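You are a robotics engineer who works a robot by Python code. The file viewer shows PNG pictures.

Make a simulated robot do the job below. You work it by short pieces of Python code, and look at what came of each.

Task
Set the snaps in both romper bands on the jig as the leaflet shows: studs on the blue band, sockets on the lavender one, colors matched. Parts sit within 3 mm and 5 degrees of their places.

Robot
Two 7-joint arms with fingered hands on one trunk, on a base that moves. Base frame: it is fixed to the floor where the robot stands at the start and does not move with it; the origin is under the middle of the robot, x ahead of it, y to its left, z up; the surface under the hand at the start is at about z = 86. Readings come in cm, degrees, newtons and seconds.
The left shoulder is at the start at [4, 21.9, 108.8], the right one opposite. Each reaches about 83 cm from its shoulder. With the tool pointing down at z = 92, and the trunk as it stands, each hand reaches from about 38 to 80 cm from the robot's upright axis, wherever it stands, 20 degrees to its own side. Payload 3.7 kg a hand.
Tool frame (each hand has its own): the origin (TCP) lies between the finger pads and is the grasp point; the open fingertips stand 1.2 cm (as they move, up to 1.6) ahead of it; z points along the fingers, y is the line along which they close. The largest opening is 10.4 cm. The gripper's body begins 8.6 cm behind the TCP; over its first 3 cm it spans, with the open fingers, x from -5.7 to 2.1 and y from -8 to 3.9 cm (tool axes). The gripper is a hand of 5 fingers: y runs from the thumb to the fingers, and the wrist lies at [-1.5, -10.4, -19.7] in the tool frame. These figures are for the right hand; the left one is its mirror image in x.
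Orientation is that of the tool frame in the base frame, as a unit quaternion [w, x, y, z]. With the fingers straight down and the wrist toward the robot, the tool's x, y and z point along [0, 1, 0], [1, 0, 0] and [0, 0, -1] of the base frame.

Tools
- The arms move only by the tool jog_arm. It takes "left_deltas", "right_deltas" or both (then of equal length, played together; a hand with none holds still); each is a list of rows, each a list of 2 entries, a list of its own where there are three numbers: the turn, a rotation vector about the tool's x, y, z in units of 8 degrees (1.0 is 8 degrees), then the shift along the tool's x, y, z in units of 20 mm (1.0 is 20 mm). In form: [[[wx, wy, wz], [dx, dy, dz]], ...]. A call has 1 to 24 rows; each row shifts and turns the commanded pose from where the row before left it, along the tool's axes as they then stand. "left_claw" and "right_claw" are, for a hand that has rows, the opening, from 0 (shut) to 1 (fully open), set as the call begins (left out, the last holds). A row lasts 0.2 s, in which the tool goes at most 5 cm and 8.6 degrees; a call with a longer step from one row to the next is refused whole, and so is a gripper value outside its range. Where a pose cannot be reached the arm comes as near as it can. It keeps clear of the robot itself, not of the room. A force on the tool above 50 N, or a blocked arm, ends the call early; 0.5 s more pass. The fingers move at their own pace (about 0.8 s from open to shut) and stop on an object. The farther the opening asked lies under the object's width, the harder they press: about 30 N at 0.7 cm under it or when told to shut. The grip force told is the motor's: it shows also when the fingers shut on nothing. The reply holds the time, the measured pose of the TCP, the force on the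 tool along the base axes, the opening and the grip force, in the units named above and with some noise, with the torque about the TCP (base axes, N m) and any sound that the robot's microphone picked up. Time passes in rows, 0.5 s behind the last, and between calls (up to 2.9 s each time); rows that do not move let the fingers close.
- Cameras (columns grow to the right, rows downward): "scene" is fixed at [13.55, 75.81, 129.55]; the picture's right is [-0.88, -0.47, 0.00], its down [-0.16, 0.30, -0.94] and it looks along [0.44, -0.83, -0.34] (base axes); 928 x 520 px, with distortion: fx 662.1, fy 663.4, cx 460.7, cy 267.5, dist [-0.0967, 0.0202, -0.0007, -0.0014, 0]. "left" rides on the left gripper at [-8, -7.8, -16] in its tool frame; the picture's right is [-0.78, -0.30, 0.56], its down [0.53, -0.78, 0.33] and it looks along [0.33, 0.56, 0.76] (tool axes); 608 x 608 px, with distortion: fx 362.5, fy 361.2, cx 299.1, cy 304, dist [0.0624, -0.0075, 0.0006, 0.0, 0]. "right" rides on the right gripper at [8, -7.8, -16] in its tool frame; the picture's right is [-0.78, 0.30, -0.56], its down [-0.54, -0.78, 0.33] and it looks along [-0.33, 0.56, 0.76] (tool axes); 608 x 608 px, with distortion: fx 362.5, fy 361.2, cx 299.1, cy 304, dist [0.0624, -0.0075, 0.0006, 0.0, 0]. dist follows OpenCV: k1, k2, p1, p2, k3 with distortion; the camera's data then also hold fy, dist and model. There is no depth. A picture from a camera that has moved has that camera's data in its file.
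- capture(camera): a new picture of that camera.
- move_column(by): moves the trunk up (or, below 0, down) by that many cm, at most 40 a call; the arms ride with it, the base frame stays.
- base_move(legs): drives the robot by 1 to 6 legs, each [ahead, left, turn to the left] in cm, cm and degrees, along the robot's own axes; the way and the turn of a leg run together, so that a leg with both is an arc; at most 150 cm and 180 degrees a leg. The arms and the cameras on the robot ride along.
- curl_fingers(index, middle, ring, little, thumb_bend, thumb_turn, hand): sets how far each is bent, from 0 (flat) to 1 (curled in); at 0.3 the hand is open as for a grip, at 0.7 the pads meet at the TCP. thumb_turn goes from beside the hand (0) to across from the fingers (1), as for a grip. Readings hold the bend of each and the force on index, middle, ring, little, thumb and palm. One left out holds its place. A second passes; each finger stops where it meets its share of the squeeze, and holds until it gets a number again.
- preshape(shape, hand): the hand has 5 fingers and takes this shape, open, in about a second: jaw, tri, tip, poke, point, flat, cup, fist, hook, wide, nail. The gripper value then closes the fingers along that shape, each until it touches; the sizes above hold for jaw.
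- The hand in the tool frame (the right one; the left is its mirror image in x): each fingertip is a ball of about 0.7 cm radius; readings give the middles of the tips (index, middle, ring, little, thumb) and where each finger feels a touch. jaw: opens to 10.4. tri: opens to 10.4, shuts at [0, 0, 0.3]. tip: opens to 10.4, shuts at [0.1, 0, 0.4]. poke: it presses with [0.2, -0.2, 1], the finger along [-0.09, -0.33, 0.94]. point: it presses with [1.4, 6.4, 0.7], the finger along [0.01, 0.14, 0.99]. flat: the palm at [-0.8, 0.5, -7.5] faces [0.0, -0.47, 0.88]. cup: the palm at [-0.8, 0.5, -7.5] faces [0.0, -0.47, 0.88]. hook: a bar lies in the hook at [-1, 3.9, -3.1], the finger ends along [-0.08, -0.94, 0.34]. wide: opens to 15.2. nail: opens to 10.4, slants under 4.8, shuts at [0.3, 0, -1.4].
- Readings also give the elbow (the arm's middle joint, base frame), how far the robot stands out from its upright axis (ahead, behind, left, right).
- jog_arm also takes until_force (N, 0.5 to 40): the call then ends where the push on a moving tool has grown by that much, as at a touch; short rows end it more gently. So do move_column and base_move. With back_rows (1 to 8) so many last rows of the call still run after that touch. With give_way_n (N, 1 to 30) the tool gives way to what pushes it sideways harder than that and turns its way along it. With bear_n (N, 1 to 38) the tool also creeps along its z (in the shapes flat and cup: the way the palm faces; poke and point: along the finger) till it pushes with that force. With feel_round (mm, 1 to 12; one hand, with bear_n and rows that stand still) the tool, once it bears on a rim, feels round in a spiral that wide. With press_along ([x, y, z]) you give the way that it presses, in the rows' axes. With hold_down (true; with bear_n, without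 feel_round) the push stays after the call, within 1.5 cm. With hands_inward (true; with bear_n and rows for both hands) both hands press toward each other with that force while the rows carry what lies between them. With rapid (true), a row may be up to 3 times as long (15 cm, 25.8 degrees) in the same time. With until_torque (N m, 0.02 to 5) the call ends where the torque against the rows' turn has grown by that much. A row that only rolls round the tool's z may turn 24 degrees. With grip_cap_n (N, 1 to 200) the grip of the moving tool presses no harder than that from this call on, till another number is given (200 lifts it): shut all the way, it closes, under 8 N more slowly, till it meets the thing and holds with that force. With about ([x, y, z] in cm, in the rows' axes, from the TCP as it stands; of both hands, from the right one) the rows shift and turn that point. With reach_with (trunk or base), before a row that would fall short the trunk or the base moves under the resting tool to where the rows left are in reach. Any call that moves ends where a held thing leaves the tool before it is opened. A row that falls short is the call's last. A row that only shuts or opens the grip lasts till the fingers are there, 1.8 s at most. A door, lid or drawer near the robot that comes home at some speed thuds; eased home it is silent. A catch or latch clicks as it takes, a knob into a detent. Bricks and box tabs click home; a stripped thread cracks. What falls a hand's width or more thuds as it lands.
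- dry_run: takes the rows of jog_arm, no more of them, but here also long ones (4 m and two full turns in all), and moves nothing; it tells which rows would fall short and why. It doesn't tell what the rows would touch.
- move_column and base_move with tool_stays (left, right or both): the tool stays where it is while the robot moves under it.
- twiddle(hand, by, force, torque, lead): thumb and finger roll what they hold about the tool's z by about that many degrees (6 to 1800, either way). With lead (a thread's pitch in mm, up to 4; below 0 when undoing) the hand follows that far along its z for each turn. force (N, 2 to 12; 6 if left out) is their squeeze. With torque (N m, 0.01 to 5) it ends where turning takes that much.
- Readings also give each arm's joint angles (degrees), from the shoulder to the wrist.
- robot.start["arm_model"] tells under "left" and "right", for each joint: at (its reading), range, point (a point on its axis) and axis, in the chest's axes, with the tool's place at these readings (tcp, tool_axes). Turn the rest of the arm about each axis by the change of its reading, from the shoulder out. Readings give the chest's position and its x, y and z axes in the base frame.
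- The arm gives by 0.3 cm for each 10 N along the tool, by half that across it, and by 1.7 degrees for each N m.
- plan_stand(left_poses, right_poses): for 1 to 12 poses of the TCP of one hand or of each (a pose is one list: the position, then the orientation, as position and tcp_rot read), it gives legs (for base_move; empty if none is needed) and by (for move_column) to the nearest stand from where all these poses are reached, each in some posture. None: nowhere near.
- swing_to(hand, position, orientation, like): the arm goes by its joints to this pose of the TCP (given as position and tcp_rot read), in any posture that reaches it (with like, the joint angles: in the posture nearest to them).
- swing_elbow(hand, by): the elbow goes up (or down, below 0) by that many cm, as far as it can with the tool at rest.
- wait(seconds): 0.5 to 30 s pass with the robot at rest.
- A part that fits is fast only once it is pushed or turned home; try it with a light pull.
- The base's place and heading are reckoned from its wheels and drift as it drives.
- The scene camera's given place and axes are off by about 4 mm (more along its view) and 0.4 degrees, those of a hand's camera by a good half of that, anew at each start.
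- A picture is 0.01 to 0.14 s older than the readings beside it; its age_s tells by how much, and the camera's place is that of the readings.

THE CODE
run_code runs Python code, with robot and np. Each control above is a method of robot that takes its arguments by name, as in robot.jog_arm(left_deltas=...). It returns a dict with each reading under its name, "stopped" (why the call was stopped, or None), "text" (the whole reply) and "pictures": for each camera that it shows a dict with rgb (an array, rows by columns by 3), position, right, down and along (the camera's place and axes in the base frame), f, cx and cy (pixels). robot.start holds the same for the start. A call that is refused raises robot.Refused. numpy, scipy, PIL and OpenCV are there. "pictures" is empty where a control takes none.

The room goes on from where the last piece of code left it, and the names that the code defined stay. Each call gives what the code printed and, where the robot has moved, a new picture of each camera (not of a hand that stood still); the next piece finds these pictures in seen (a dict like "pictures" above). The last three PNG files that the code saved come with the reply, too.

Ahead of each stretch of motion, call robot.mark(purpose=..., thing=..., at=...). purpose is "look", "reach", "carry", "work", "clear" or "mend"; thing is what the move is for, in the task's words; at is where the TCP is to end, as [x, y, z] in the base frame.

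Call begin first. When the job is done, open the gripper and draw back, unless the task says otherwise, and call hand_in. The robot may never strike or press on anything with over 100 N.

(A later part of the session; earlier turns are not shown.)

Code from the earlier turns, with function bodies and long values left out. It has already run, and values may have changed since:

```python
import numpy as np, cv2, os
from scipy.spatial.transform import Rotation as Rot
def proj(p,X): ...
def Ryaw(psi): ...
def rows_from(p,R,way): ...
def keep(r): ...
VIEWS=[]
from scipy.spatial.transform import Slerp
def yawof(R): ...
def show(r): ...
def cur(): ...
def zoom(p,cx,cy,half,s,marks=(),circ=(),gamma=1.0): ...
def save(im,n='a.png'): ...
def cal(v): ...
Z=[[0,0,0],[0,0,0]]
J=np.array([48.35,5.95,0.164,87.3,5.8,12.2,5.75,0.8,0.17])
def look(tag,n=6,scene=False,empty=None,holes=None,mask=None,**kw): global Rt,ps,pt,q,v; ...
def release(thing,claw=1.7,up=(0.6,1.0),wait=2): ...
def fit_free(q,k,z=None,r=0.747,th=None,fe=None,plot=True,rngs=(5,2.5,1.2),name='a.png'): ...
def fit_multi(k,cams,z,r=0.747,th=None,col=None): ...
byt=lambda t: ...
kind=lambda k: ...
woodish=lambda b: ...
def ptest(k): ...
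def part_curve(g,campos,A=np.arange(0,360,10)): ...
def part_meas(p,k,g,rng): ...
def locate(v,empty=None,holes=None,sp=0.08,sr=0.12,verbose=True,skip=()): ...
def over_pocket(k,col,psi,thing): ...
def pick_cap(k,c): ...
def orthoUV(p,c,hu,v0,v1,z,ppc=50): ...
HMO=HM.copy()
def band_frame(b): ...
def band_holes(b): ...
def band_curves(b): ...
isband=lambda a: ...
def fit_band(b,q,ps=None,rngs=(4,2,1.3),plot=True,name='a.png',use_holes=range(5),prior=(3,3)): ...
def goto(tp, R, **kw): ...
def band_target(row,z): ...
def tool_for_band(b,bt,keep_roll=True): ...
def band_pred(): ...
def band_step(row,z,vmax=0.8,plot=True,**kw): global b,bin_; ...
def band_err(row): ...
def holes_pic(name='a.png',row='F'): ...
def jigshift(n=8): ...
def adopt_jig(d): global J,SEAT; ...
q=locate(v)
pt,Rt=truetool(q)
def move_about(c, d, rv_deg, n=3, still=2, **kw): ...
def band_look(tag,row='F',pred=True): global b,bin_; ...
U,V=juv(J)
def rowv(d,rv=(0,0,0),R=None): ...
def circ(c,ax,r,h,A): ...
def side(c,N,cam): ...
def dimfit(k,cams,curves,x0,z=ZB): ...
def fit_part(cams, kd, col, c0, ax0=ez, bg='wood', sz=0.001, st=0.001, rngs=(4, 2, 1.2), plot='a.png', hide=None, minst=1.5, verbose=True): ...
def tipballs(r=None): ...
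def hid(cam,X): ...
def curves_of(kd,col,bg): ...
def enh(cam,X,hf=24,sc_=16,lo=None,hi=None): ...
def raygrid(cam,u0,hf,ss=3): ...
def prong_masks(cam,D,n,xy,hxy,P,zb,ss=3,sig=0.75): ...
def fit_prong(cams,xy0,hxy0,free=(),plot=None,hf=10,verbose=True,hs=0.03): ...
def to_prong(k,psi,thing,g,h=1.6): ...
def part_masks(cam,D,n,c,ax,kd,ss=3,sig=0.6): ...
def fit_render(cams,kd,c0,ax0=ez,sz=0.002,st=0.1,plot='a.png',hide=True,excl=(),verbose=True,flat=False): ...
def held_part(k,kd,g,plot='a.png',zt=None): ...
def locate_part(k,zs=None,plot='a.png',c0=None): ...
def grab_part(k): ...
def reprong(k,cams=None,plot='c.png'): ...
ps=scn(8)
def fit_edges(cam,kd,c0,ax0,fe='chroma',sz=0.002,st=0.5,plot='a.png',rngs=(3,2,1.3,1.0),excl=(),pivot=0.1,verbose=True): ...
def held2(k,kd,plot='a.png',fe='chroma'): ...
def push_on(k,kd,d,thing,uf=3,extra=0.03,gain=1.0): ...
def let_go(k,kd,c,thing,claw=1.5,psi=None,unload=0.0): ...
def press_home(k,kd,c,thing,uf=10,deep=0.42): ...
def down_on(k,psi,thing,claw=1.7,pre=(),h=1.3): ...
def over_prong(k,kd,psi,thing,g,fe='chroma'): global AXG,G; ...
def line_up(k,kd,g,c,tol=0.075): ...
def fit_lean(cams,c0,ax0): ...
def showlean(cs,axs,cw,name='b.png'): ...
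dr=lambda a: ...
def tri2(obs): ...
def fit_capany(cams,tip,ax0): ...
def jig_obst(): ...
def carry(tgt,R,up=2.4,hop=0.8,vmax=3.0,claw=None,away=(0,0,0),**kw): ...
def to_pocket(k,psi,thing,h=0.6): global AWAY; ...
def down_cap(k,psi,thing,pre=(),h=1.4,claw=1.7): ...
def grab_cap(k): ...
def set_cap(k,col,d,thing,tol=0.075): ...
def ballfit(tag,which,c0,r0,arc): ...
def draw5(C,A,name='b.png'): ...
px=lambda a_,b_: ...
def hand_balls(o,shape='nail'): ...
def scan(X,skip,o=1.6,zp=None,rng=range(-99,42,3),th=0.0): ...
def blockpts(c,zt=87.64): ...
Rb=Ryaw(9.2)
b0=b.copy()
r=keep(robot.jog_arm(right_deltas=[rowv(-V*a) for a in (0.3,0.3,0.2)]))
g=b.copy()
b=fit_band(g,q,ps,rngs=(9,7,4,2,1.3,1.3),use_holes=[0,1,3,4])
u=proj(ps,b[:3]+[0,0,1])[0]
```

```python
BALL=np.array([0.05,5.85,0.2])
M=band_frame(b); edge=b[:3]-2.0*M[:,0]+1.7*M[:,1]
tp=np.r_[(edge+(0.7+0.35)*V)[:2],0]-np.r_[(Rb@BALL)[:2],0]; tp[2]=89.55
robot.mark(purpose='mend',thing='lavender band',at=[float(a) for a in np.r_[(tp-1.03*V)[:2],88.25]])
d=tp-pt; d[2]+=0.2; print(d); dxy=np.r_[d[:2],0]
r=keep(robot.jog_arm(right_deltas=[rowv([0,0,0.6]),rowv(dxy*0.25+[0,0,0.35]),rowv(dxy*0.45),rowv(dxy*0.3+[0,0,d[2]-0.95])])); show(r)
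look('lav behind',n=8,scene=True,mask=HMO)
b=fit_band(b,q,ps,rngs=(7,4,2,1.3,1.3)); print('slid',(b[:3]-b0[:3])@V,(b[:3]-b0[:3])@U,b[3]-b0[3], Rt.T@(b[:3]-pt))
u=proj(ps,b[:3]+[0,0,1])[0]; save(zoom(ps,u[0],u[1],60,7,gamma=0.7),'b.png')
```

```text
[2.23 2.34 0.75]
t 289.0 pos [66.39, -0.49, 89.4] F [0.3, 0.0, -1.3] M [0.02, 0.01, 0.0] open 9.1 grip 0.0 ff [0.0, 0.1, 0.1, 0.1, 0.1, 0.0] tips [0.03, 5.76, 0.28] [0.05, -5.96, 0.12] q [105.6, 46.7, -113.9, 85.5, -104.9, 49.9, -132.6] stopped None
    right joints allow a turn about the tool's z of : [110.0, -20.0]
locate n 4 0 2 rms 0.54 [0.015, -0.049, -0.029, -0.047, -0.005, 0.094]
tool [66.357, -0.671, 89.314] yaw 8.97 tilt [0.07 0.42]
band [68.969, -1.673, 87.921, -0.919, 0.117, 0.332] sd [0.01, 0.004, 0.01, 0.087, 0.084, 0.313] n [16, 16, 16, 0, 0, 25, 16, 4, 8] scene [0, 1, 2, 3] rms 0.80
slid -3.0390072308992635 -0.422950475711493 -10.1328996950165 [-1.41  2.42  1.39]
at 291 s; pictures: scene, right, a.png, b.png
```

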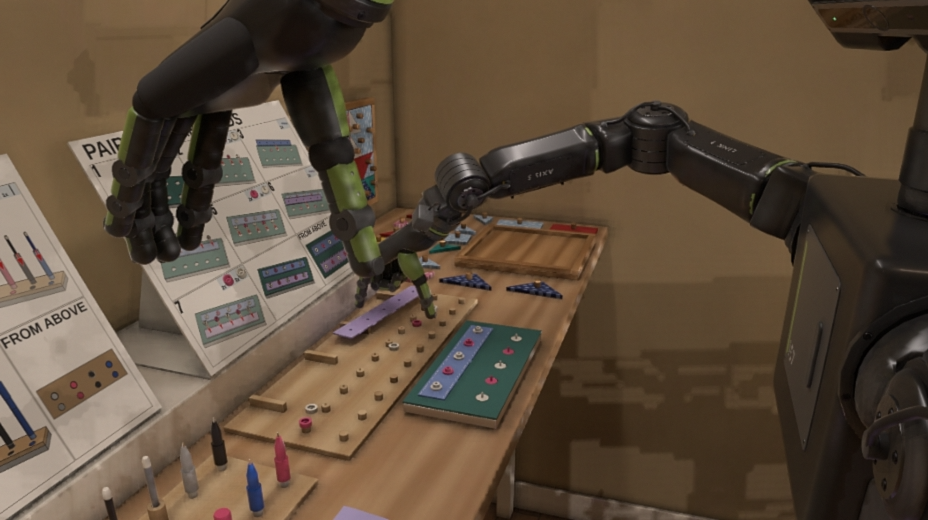

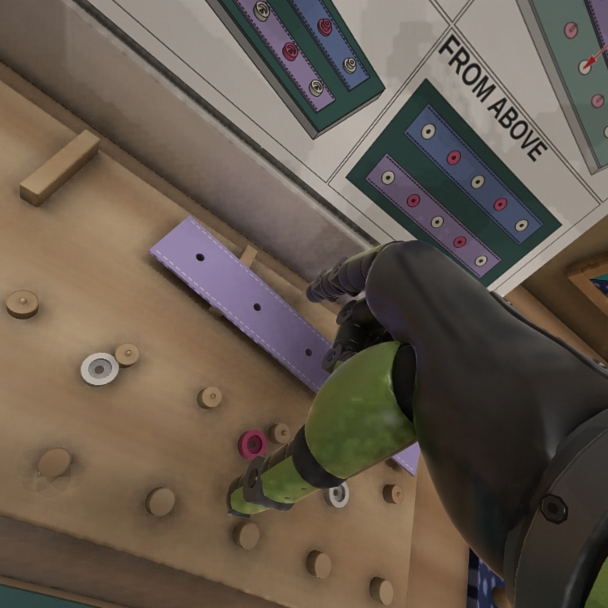

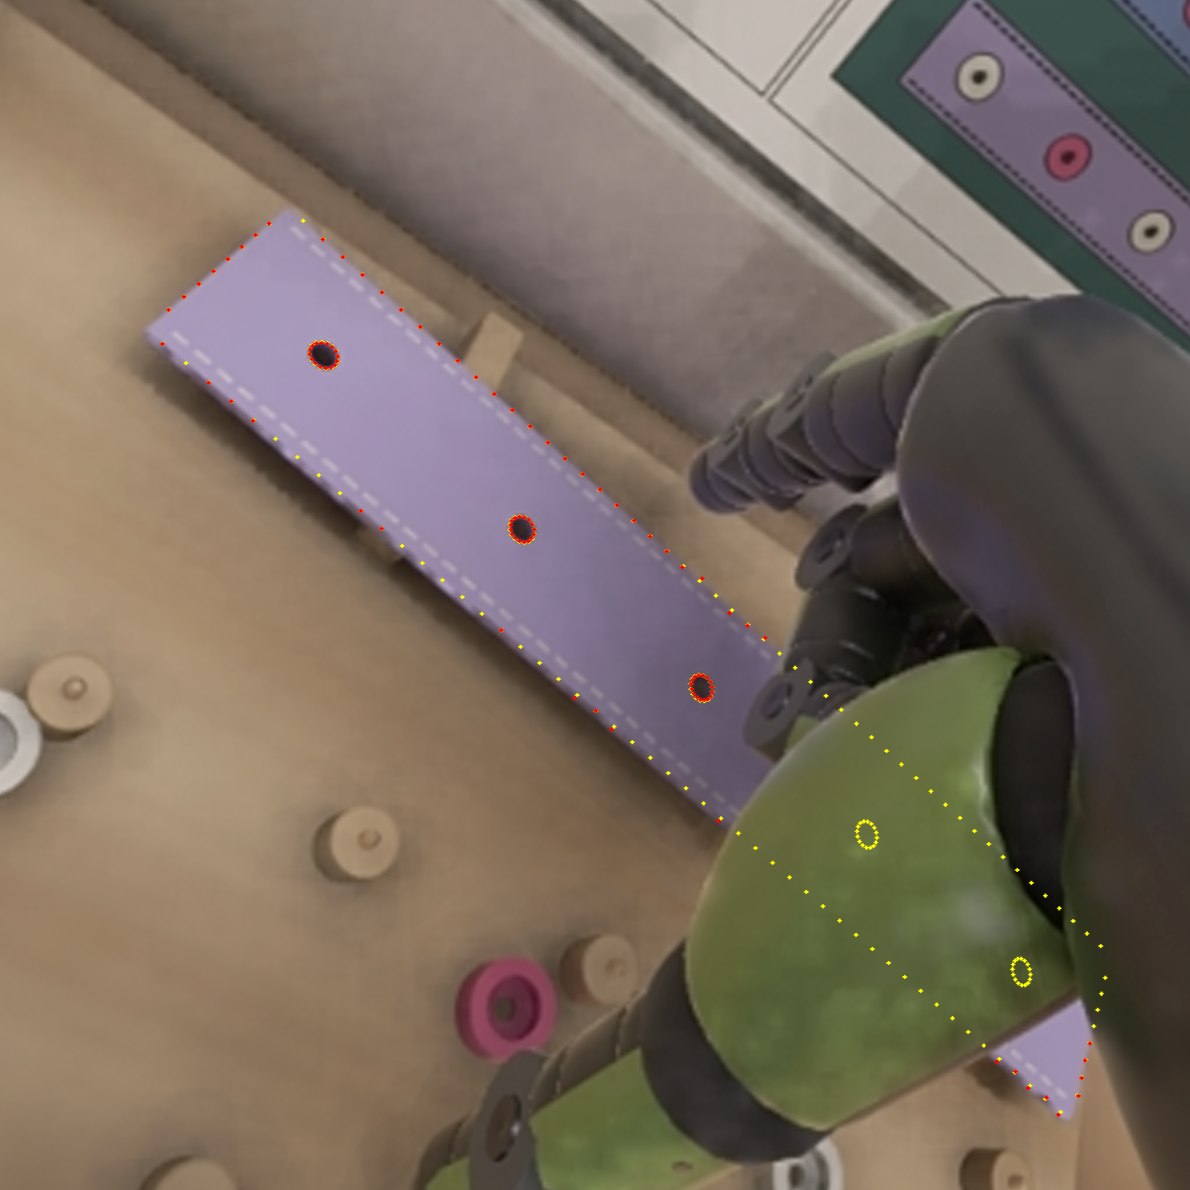

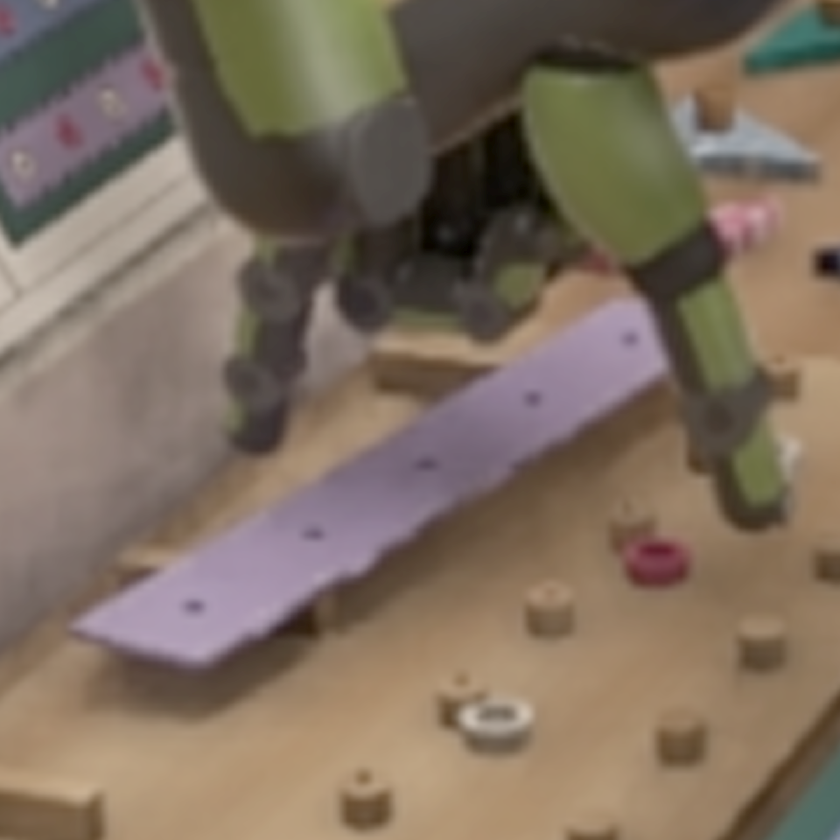

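```python
BG=np.array([0.2,0.03,-0.76]); bl=b.copy(); bl[2]=87.89
Rp=Ryaw(bl[3]); tpin=bl[:3]-Rp@BG; print(tpin)
robot.mark(purpose='reach',thing='lavender band',at=[float(a) for a in tpin])
p,Rc=cur(); sl=Slerp([0,1],Rot.from_matrix([Rc,Rp])); t1=tpin+[0,0,1.5]
w=lambda f,z:(np.r_[(p+(t1-p)*f)[:2],z],sl(f).as_matrix())
rows=rows_from(p,Rc,[w(0.05,90.0),w(0.25,90.25),w(0.6,90.15),w(0.9,89.7),w(1.0,89.1),w(1.0,t1[2])])
print(robot.dry_run(right_deltas=rows)['text'][:30])
r=keep(robot.jog_arm(right_deltas=rows,right_claw=3.5/10.4)); show(r)
look('lav pinch above',n=8,scene=True,mask=HMO)
b=fit_band(b,q,ps,rngs=(7,4,2,1.3,1.3)); print('slid',(b[:3]-b0[:3])@V,(b[:3]-b0[:3])@U,b[3]-b0[3], Rt.T@(b[:3]-pt),b[3]-yawof(Rt))
u=proj(ps,b[:3]+[0,0,1])[0]; save(zoom(ps,u[0],u[1],60,7,gamma=0.7),'b.png')
```

```text
[68.94 -1.87 87.13]
every row is in reach
right fi
t 293.2 pos [68.85, -1.86, 88.76] F [-0.6, 0.9, -0.3] M [0.0, -0.01, 0.03] open 3.45 grip 0.0 ff [0.0, 0.0, 0.1, 0.0, 0.0, 0.0] tips [0.17, 2.37, -1.44] [0.14, -2.45, -1.51] q [104.0, 42.6, -114.2, 78.5, -106.8, 52.7, -125.5] stopped None
    right joints allow a turn about the tool's z of : [90.0, -20.0]
locate n 0 0 3 rms 0.62 [0.166, -0.013, -0.01, 0.044, -0.082, -0.044]
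tool [68.926, -1.842, 88.607] yaw -0.6 tilt [-0.09  0.01]
band [68.996, -1.694, 87.871, -0.878, -0.012, 0.512] sd [0.007, 0.003, 0.009, 0.057, 0.078, 0.288] n [16, 16, 16, 0, 0, 31, 23, 3, 8] scene [0, 1, 2] rms 0.54
slid -3.015745587553311 -0.39828414217761576 -10.091206504582487 [0.15 0.07 0.74] -0.277327695111225
at 293 s; pictures: scene, right, a.png, b.png
```

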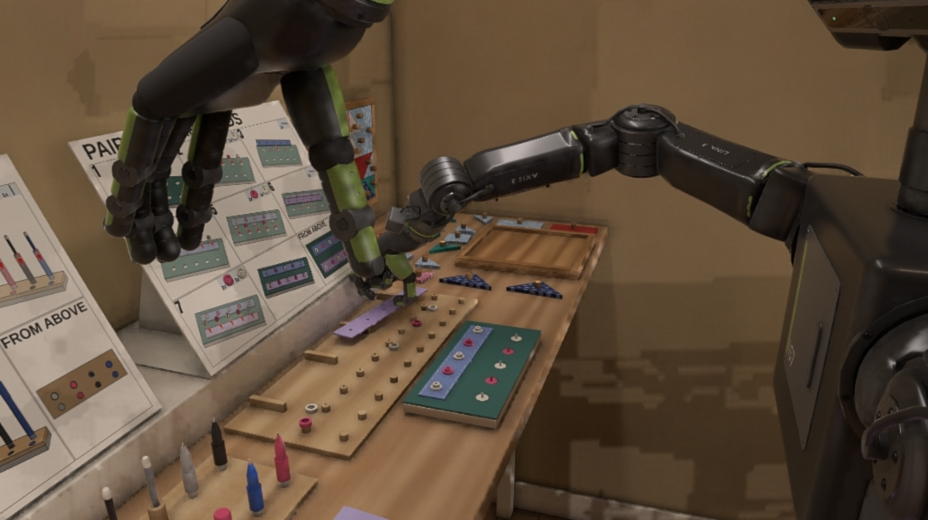

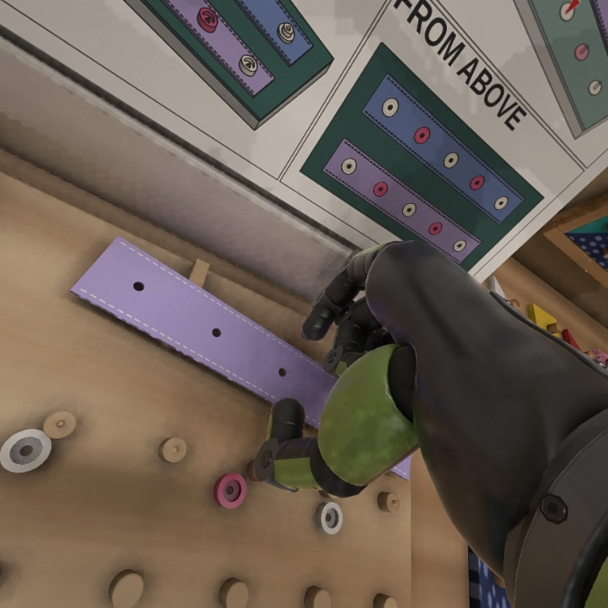

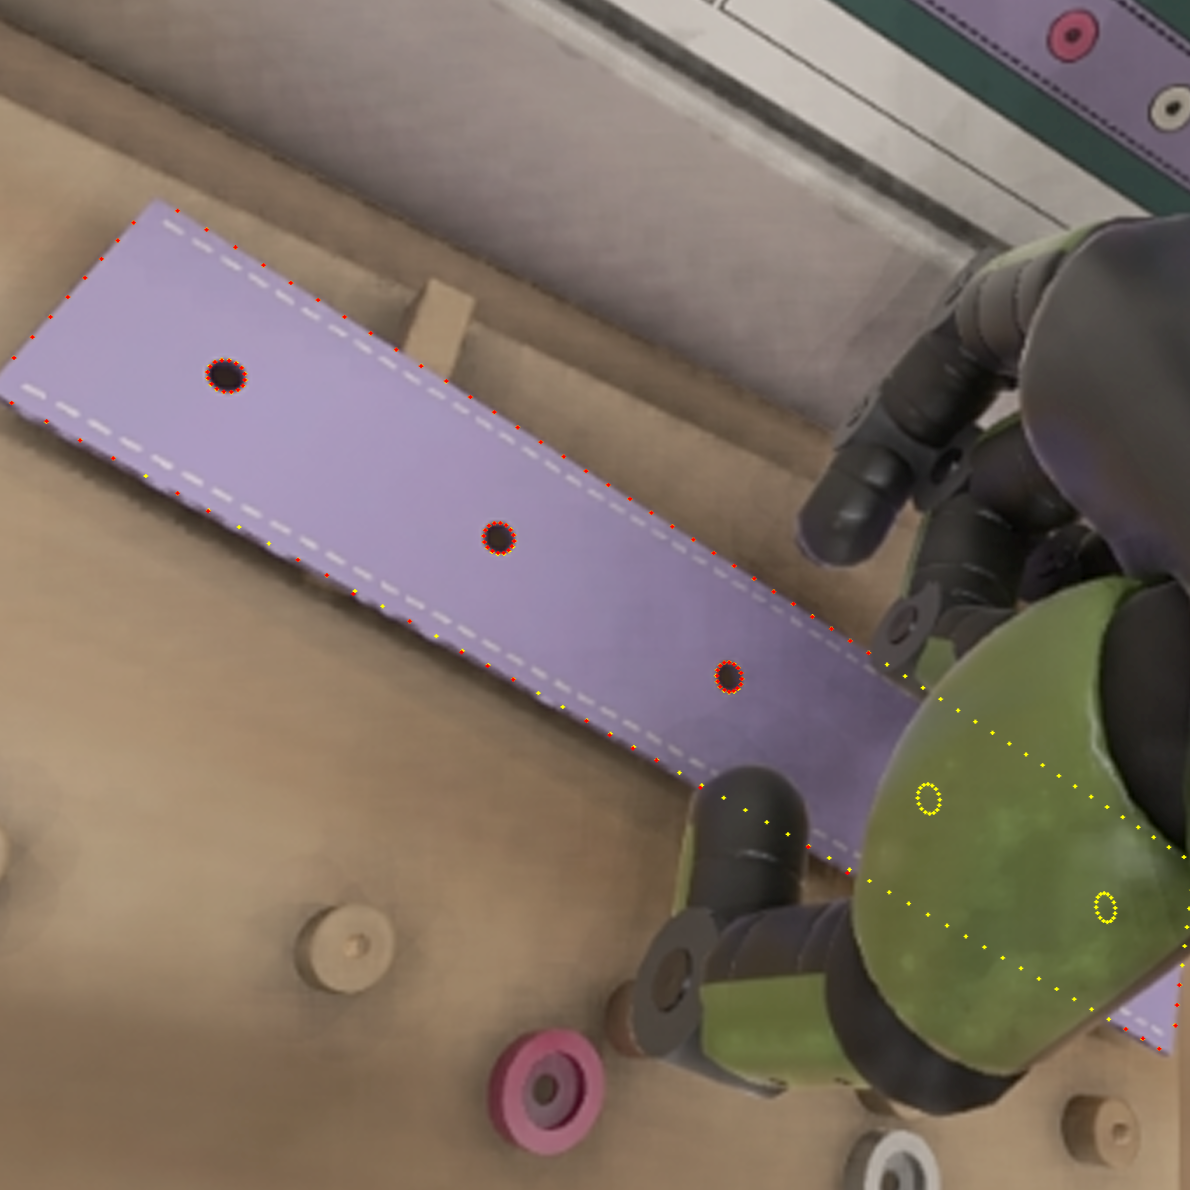

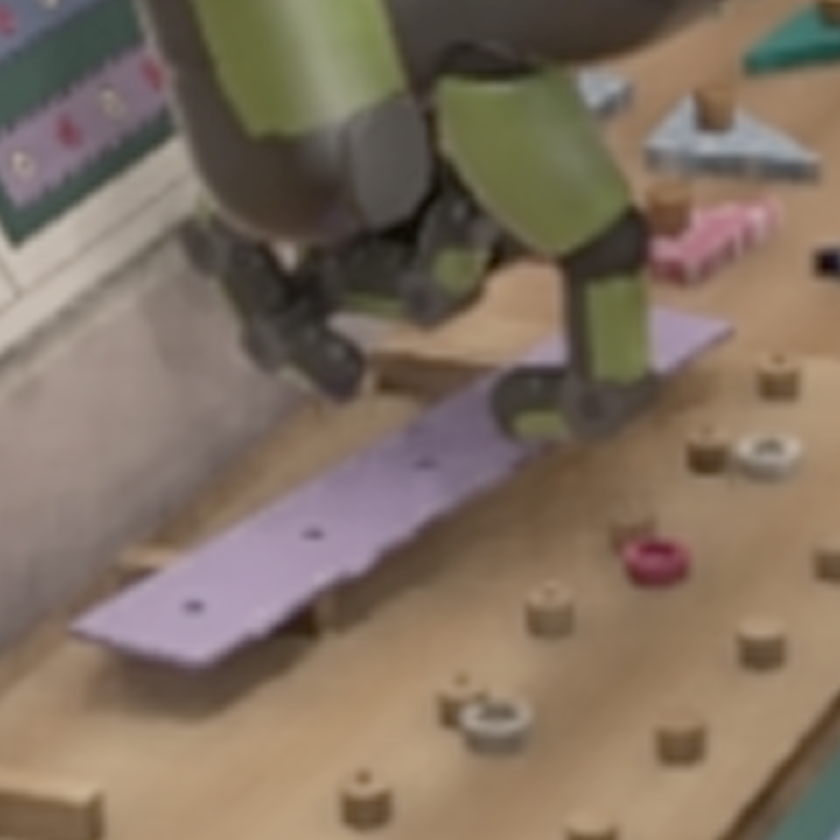

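```python
d=np.r_[(b[:3]-Rt@np.array([0.18,0.07,-0.76])-pt)[:2],87.88-0.76-pt[2]]; print(d)
r=keep(robot.jog_arm(right_deltas=[rowv(np.r_[d[:2],d[2]*0.4]),rowv([0,0,d[2]*0.35]),rowv([0,0,d[2]*0.25])],until_force=3)); show(r)
look('lav pinch down',n=8,scene=True,mask=HMO)
b=fit_band(b,q,ps,rngs=(7,4,2,1.3,1.3)); print('in tool', Rt.T@(b[:3]-pt),b[3]-yawof(Rt))
u=proj(ps,b[:3]+[0,0,1])[0]; save(zoom(ps,u[0],u[1],45,10,gamma=0.7),'b.png')
```

```text
[-0.   -0.03 -1.49]
t 294.2 pos [68.86, -1.85, 87.32] F [0.3, 0.3, 0.3] M [0.01, 0.01, 0.01] open 3.58 grip 0.1 ff [0.0, 0.0, 0.1, 0.1, 0.0, 0.0] tips [0.24, 2.43, -1.41] [0.14, -2.45, -1.51] q [102.5, 42.7, -114.6, 78.6, -108.3, 51.3, -124.2] stopped None
    right joints allow a turn about the tool's z of : [90.0, -20.0]
locate n 0 0 3 rms 0.67 [0.004, -0.193, -0.054, 0.037, 0.003, -0.087]
tool [68.861, -1.897, 87.099] yaw -0.56 tilt [-0.12 -0.07]
band [69.016, -1.693, 87.84, -0.669, -0.369, 0.322] sd [0.009, 0.004, 0.015, 0.097, 0.164, 0.263] n [16, 16, 16, 0, 0, 26, 21, 1, 8] scene [0, 1] rms 0.50
in tool [ 0.2   0.15 -0.74] -0.10792489013581552
at 294 s; pictures: scene, right, a.png, b.png
```

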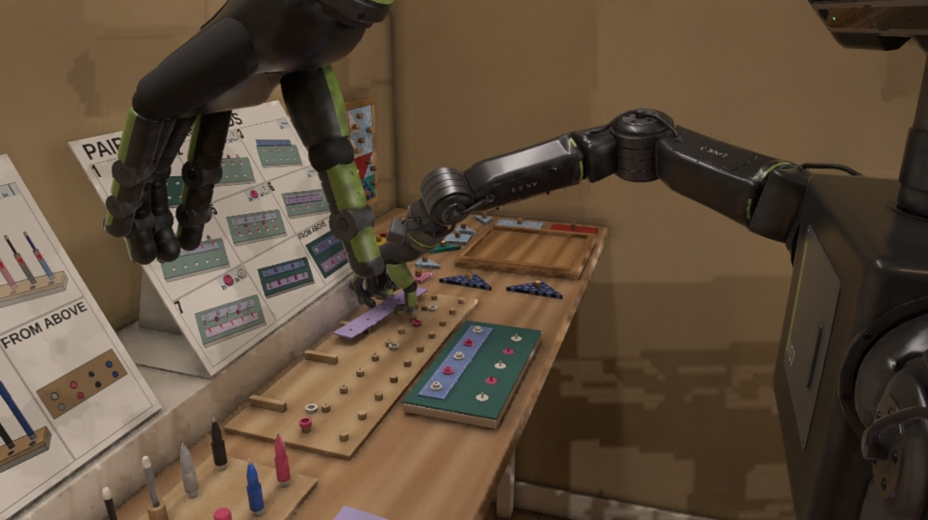

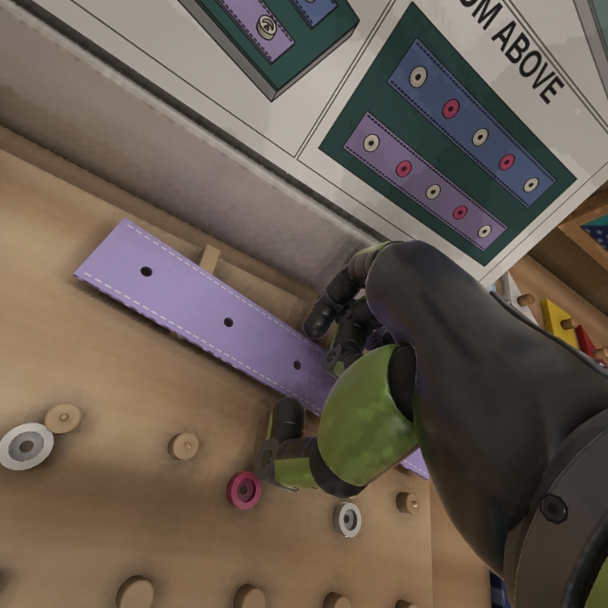

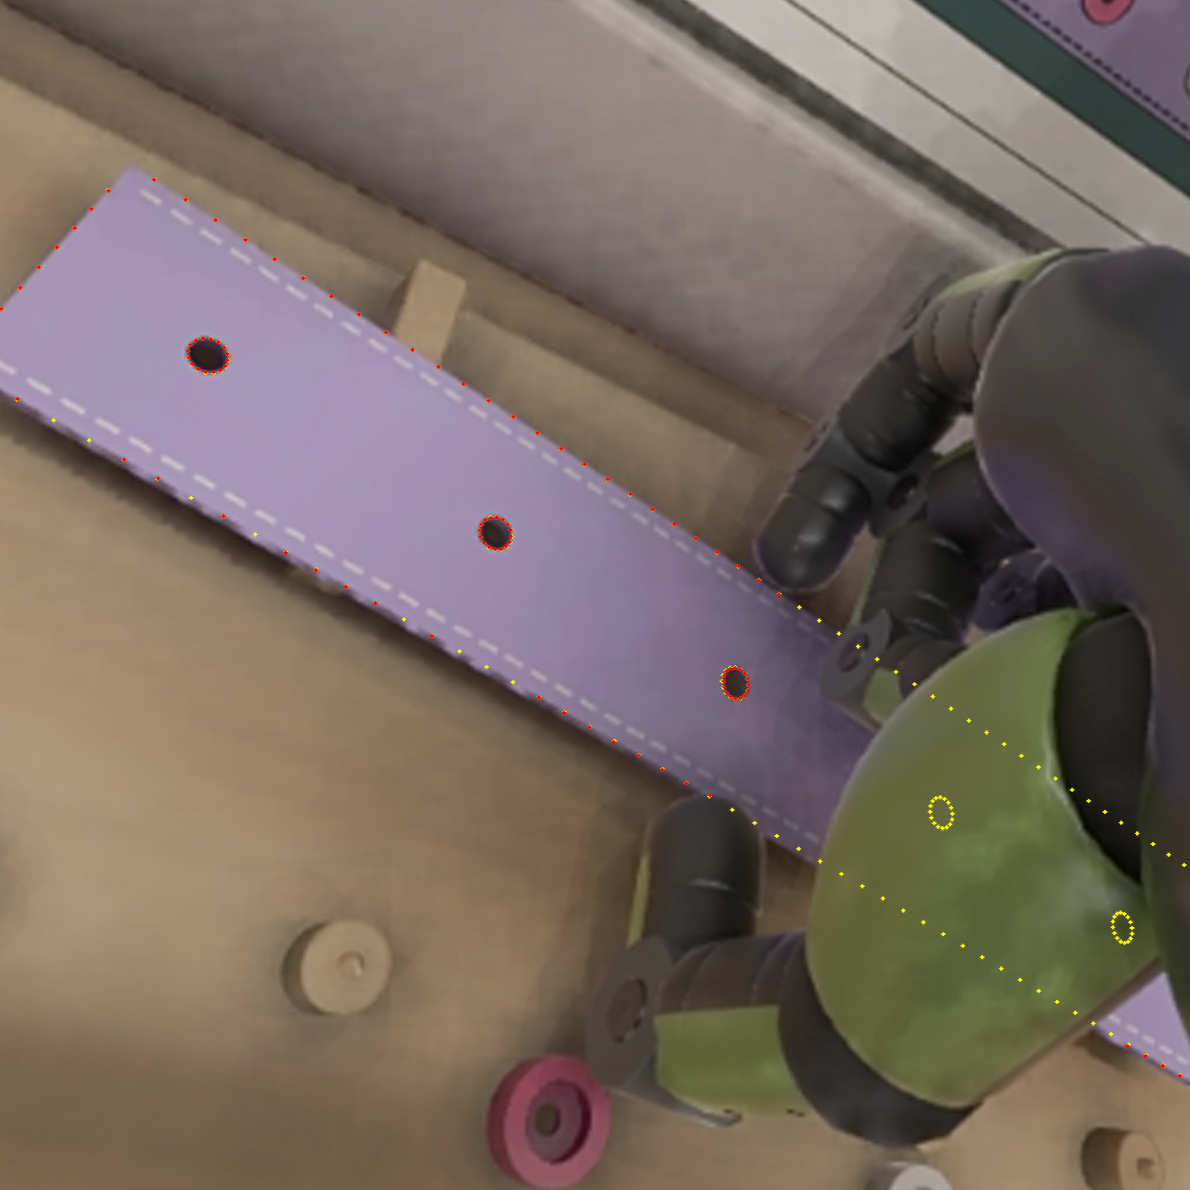

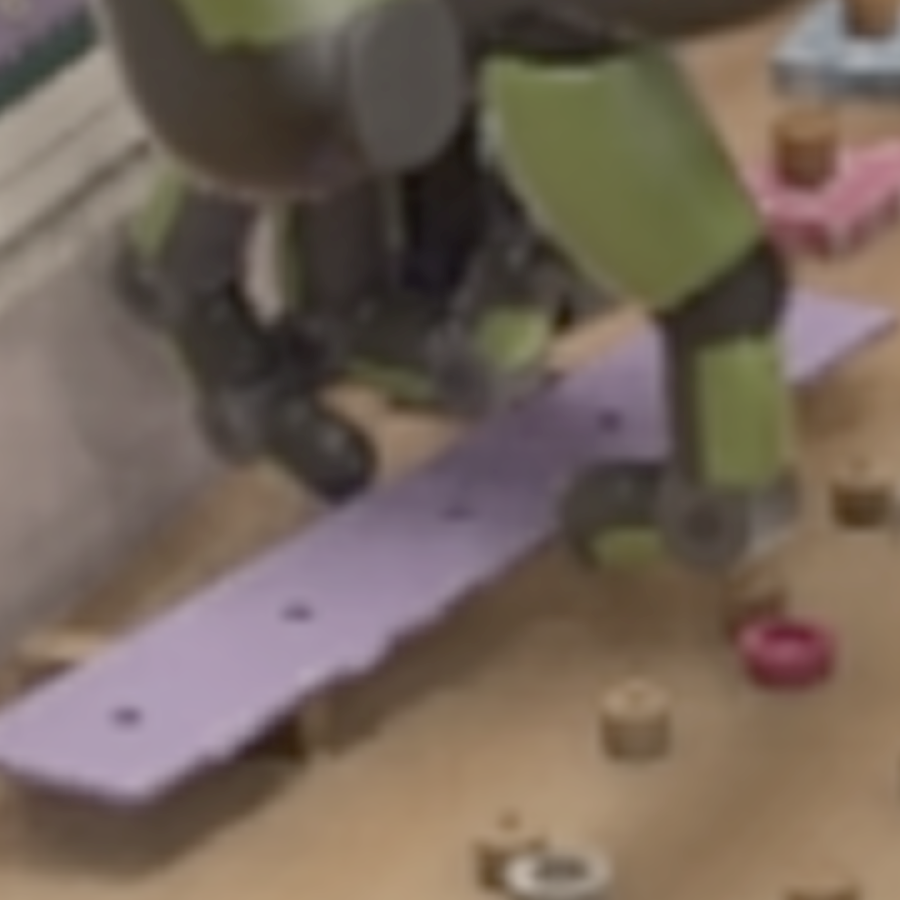

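```python
print([(i,v_['tag'],v_['read']['right_opening']) for i,v_ in enumerate(VIEWS) if 33<=i<=47])
ims=[]
for i,v_ in enumerate(VIEWS):
    if 33<=i<=47 and v_['read']['right_opening'] in (2.86,2.74,1.88) and len(ims)<3:
        qq=cal(v_); ims.append(zoom(qq,300,365,50,6,gamma=0.6)); print(i)
ims.append(zoom(q,300,365,50,6,gamma=0.6))
save(np.vstack([np.hstack(ims[:2]),np.hstack(ims[2:4])]),'a.png')
```

```text
[(33, 'blue drag1', 9.04), (34, 'blue hover2', 4.17), (35, 'blue low', 3.44), (36, 'blue down', 3.44), (37, 'blue down', 3.44), (38, 'blue shut', 2.86), (39, 'blue up', 2.74), (40, 'blue up2', 2.74), (41, 'blue over jig', 1.88), (42, 'blue over jig2', 1.88), (43, 'band F 88.70', 1.88), (44, 'band F 88.52', 1.88), (45, 'band F 87.95', 1.88), (46, 'band F 87.58', 1.88), (47, 'blue open1', 2.7)]
38
39
40
at 294 s; pictures: a.png
```

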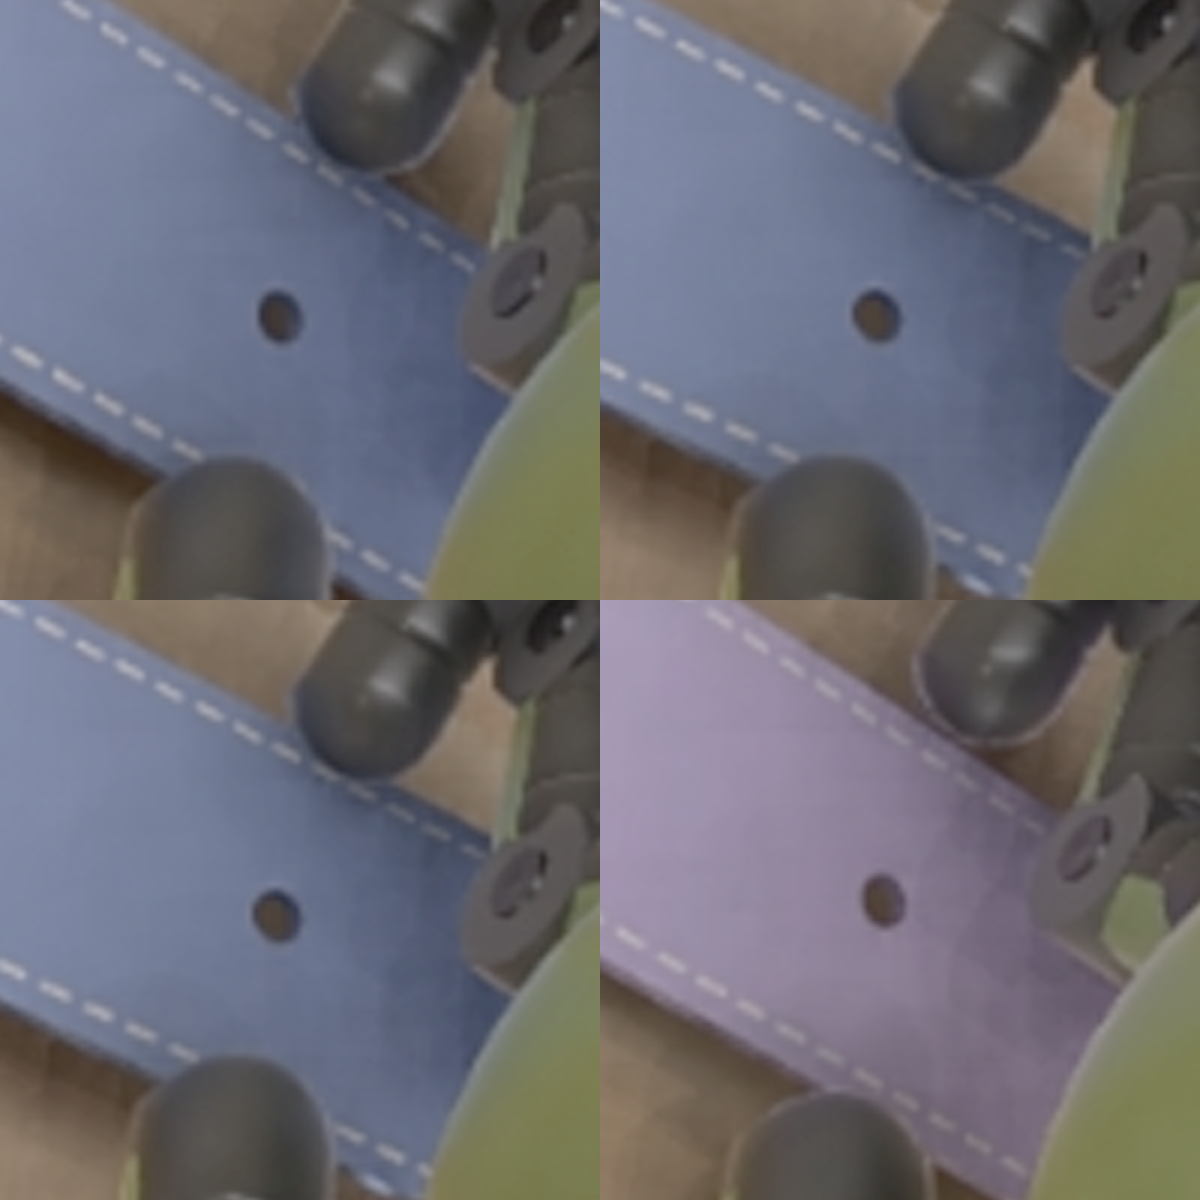

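```python
r=keep(robot.jog_arm(right_deltas=[rowv(Rt[:,1]*[0.05,0.05,0]+[0,0,-0.27])],until_force=3)); show(r)
look('lav pinch down2',n=8,scene=True,mask=HMO)
b=fit_band(b,q,ps,rngs=(4,2,1.3,1.3),plot=False); t=Rt.T@(b[:3]-pt); print('in tool',t,b[3]-yawof(Rt))
if -1.15<t[2]<-0.88 and abs(t[1])<0.25 and r['stopped'] is None:
    r=keep(robot.jog_arm(right_deltas=[Z]*3,right_claw=2.55/10.4,grip_cap_n=4)); show(r)
    look('lav shut',n=8,scene=True,mask=HMO)
    b=fit_band(b,q,ps,rngs=(4,2,1.3,1.3)); print('in tool', Rt.T@(b[:3]-pt),b[3]-yawof(Rt))
    u=proj(ps,b[:3]+[0,0,1])[0]; save(zoom(ps,u[0],u[1],45,10,gamma=0.7),'b.png')
```

```text
t 294.9 pos [68.92, -1.84, 86.9] F [-0.1, -0.9, -0.5] M [0.04, 0.02, -0.01] open 3.58 grip 0.1 ff [0.1, 0.1, 0.0, 0.1, 0.0, 0.1] tips [0.24, 2.43, -1.41] [0.14, -2.45, -1.51] q [102.1, 42.4, -114.6, 78.2, -108.4, 51.1, -124.2] stopped None
    right joints allow a turn about the tool's z of : [90.0, -20.0]
locate n 0 0 3 rms 0.74 [-0.033, -0.012, -0.082, 0.134, 0.018, -0.16]
tool [68.973, -1.802, 86.868] yaw -0.56 tilt [-0.13  0.09]
band [69.001, -1.682, 87.889, -0.9, -0.067, 0.29] sd [0.01, 0.004, 0.017, 0.111, 0.194, 0.264] n [16, 16, 16, 0, 0, 25, 19, 0, 8] scene [0, 1] rms 0.52
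in tool [ 0.12  0.02 -1.02] -0.34358520789622404
t 296.2 pos [68.93, -1.95, 87.08] F [0.2, 1.1, 1.0] M [0.02, -0.03, 0.01] open 3.04 grip 4.0 ff [2.8, 0.0, 0.0, 0.0, 2.7, 0.0] tips [0.26, 2.18, -1.36] [0.16, -2.17, -1.49] q [102.2, 42.5, -114.6, 78.2, -108.4, 51.1, -124.2] stopped None
    right_mean force : [0.08, 0.0, 0.56]
    right_touch : [[0.23, 1.76, -1.28], None, None, None, [0.22, -1.62, -1.3]]
    right joints allow a turn about the tool's z of : [90.0, -20.0]
locate n 0 0 3 rms 0.68 [-0.024, -0.157, -0.069, 0.041, 0.017, -0.19]
tool [68.955, -1.855, 86.948] yaw -0.6 tilt [-0.2  -0.03]
band [69.032, -1.673, 87.86, -1.052, -0.038, 0.143] sd [0.009, 0.004, 0.016, 0.098, 0.171, 0.253] n [16, 16, 16, 0, 0, 24, 22, 0, 8] scene [0, 1, 2] rms 0.52
in tool [ 0.18  0.07 -0.91] -0.4534396055997073
at 296 s; pictures: scene, right, a.png, b.png
```

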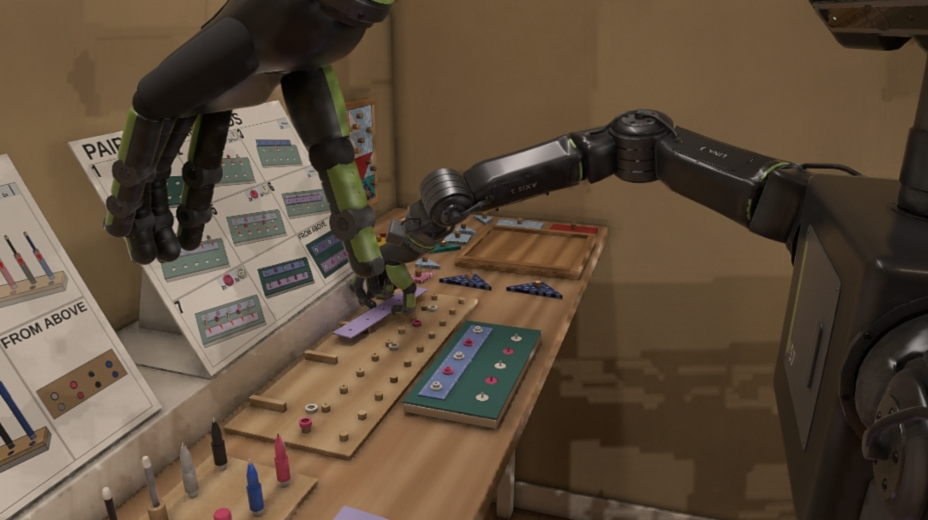

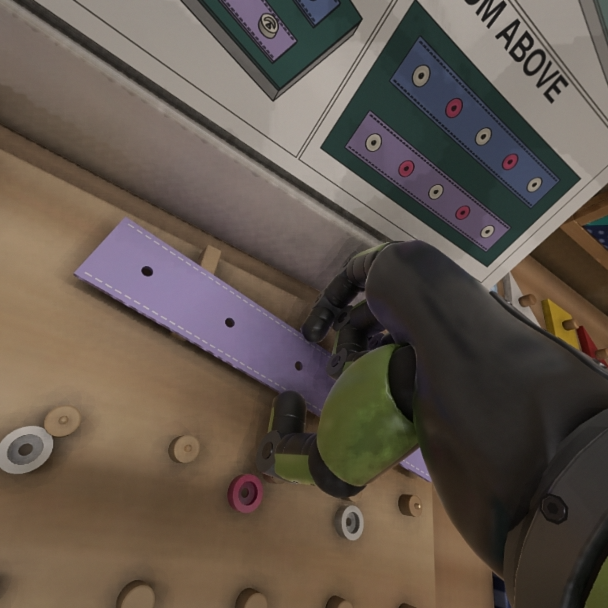

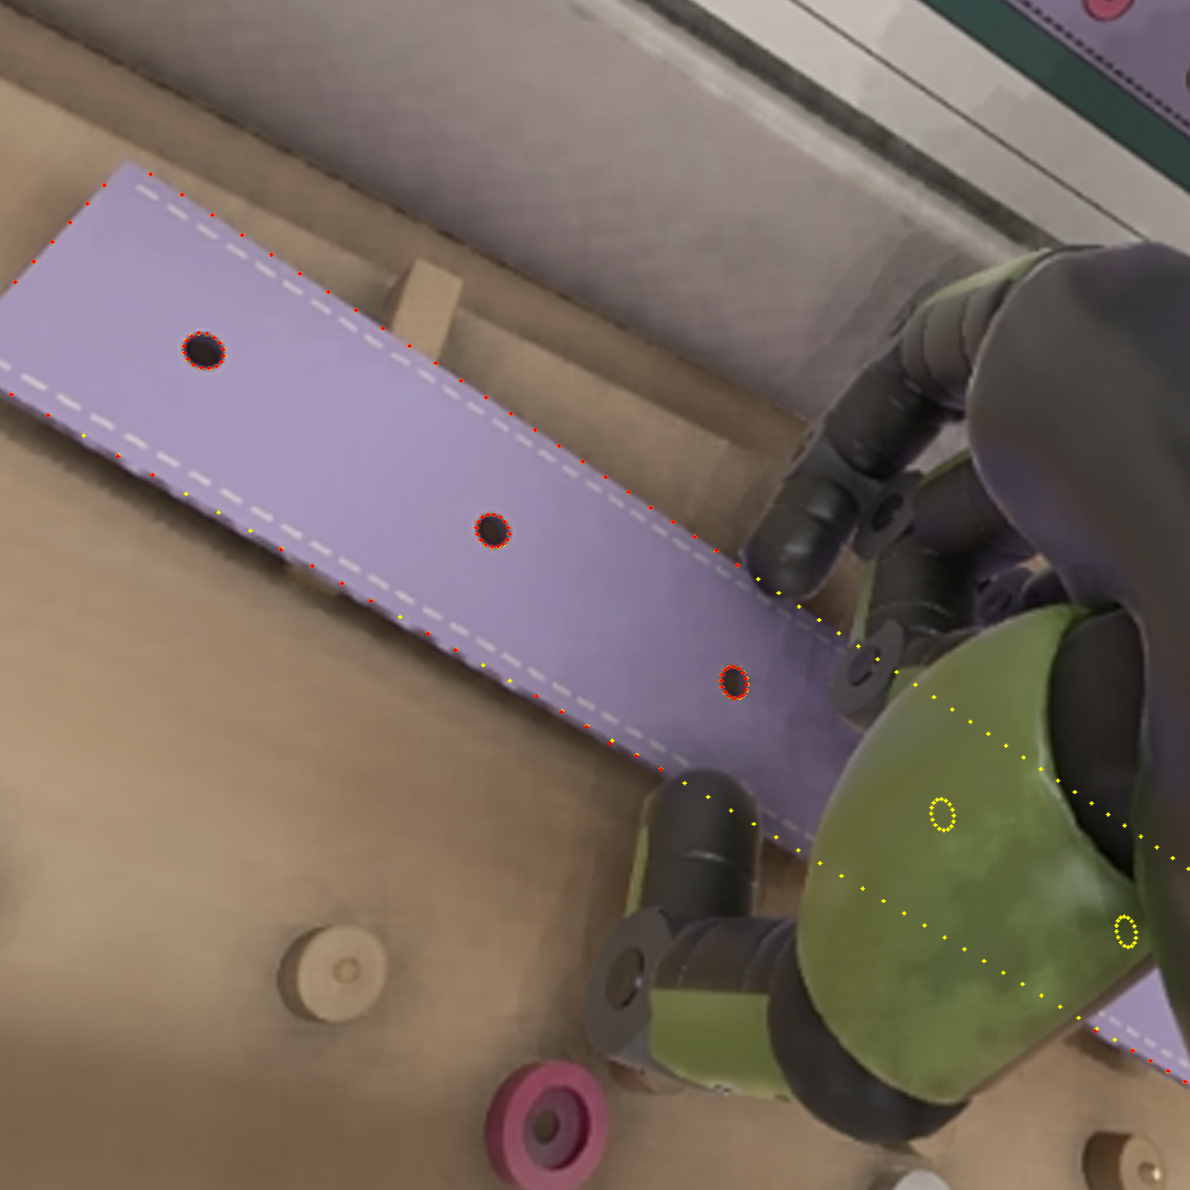

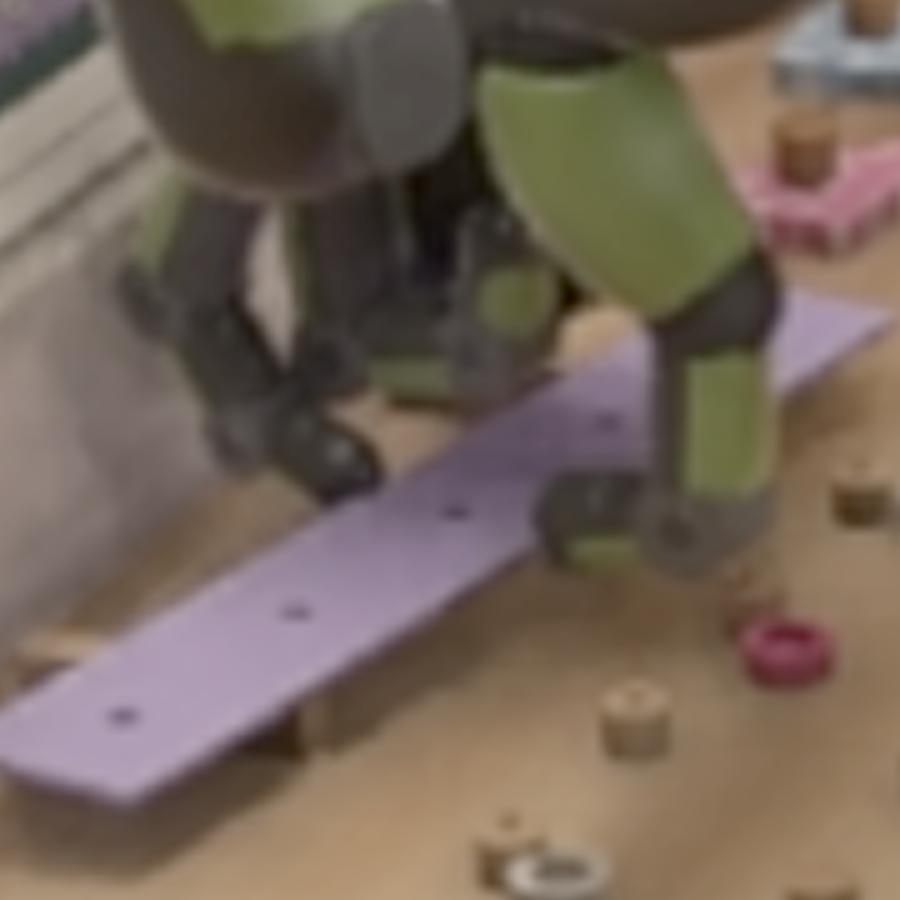

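```python
bt=band_target('N',J[3]+0.25); print(bt)
tpl,Rl=tool_for_band(b,bt)
robot.mark(purpose='carry',thing='lavender band',at=[float(a) for a in tpl])
r=keep(robot.jog_arm(right_deltas=[rowv([0,0,0.5]),rowv(np.r_[-0.1*V[:2],0.7]),rowv(np.r_[-0.15*V[:2],0.6])])); show(r)
bin_=(Rt.T@(b[:3]-pt),Rt.T@band_frame(b))
look('lav up',n=8,scene=True,mask=HMO); b=fit_band(band_pred(),q,ps,rngs=(9,7,4,2,1.3,1.3)); print('in tool', Rt.T@(b[:3]-pt),b[3]-yawof(Rt))
u=proj(ps,b[:3]+[0,0,1])[0]; save(zoom(ps,u[0],u[1],60,7,gamma=0.7),'b.png')
```

```text
[45.71  5.5  87.59  9.49  0.    0.  ]
t 297.2 pos [68.52, -1.9, 88.8] F [0.1, 0.1, -0.1] M [-0.03, 0.0, 0.05] open 2.89 grip 4.1 ff [3.3, 0.1, 0.0, 0.1, 3.1, 0.0] tips [0.26, 2.18, -1.36] [0.16, -2.17, -1.49] q [104.0, 43.3, -113.9, 79.4, -107.3, 53.0, -125.1] stopped None
    right_touch : [[0.15, 1.72, -0.85], None, None, None, [0.34, -1.65, -0.97]]
    right joints allow a turn about the tool's z of : [90.0, -20.0]
locate n 0 0 3 rms 0.55 [0.036, -0.025, -0.103, 0.051, -0.02, -0.119]
tool [68.642, -1.926, 88.653] yaw -0.55 tilt [-0.06 -0.02]
band [68.699, -1.745, 89.441, -0.957, 0.208, -1.6] sd [0.01, 0.004, 0.017, 0.104, 0.171, 0.249] n [16, 16, 16, 0, 0, 25, 18, 0, 8] scene [0, 1] rms 0.54
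in tool [ 0.18  0.05 -0.79] -0.40626576999265684
at 297 s; pictures: scene, right, a.png, b.png
```

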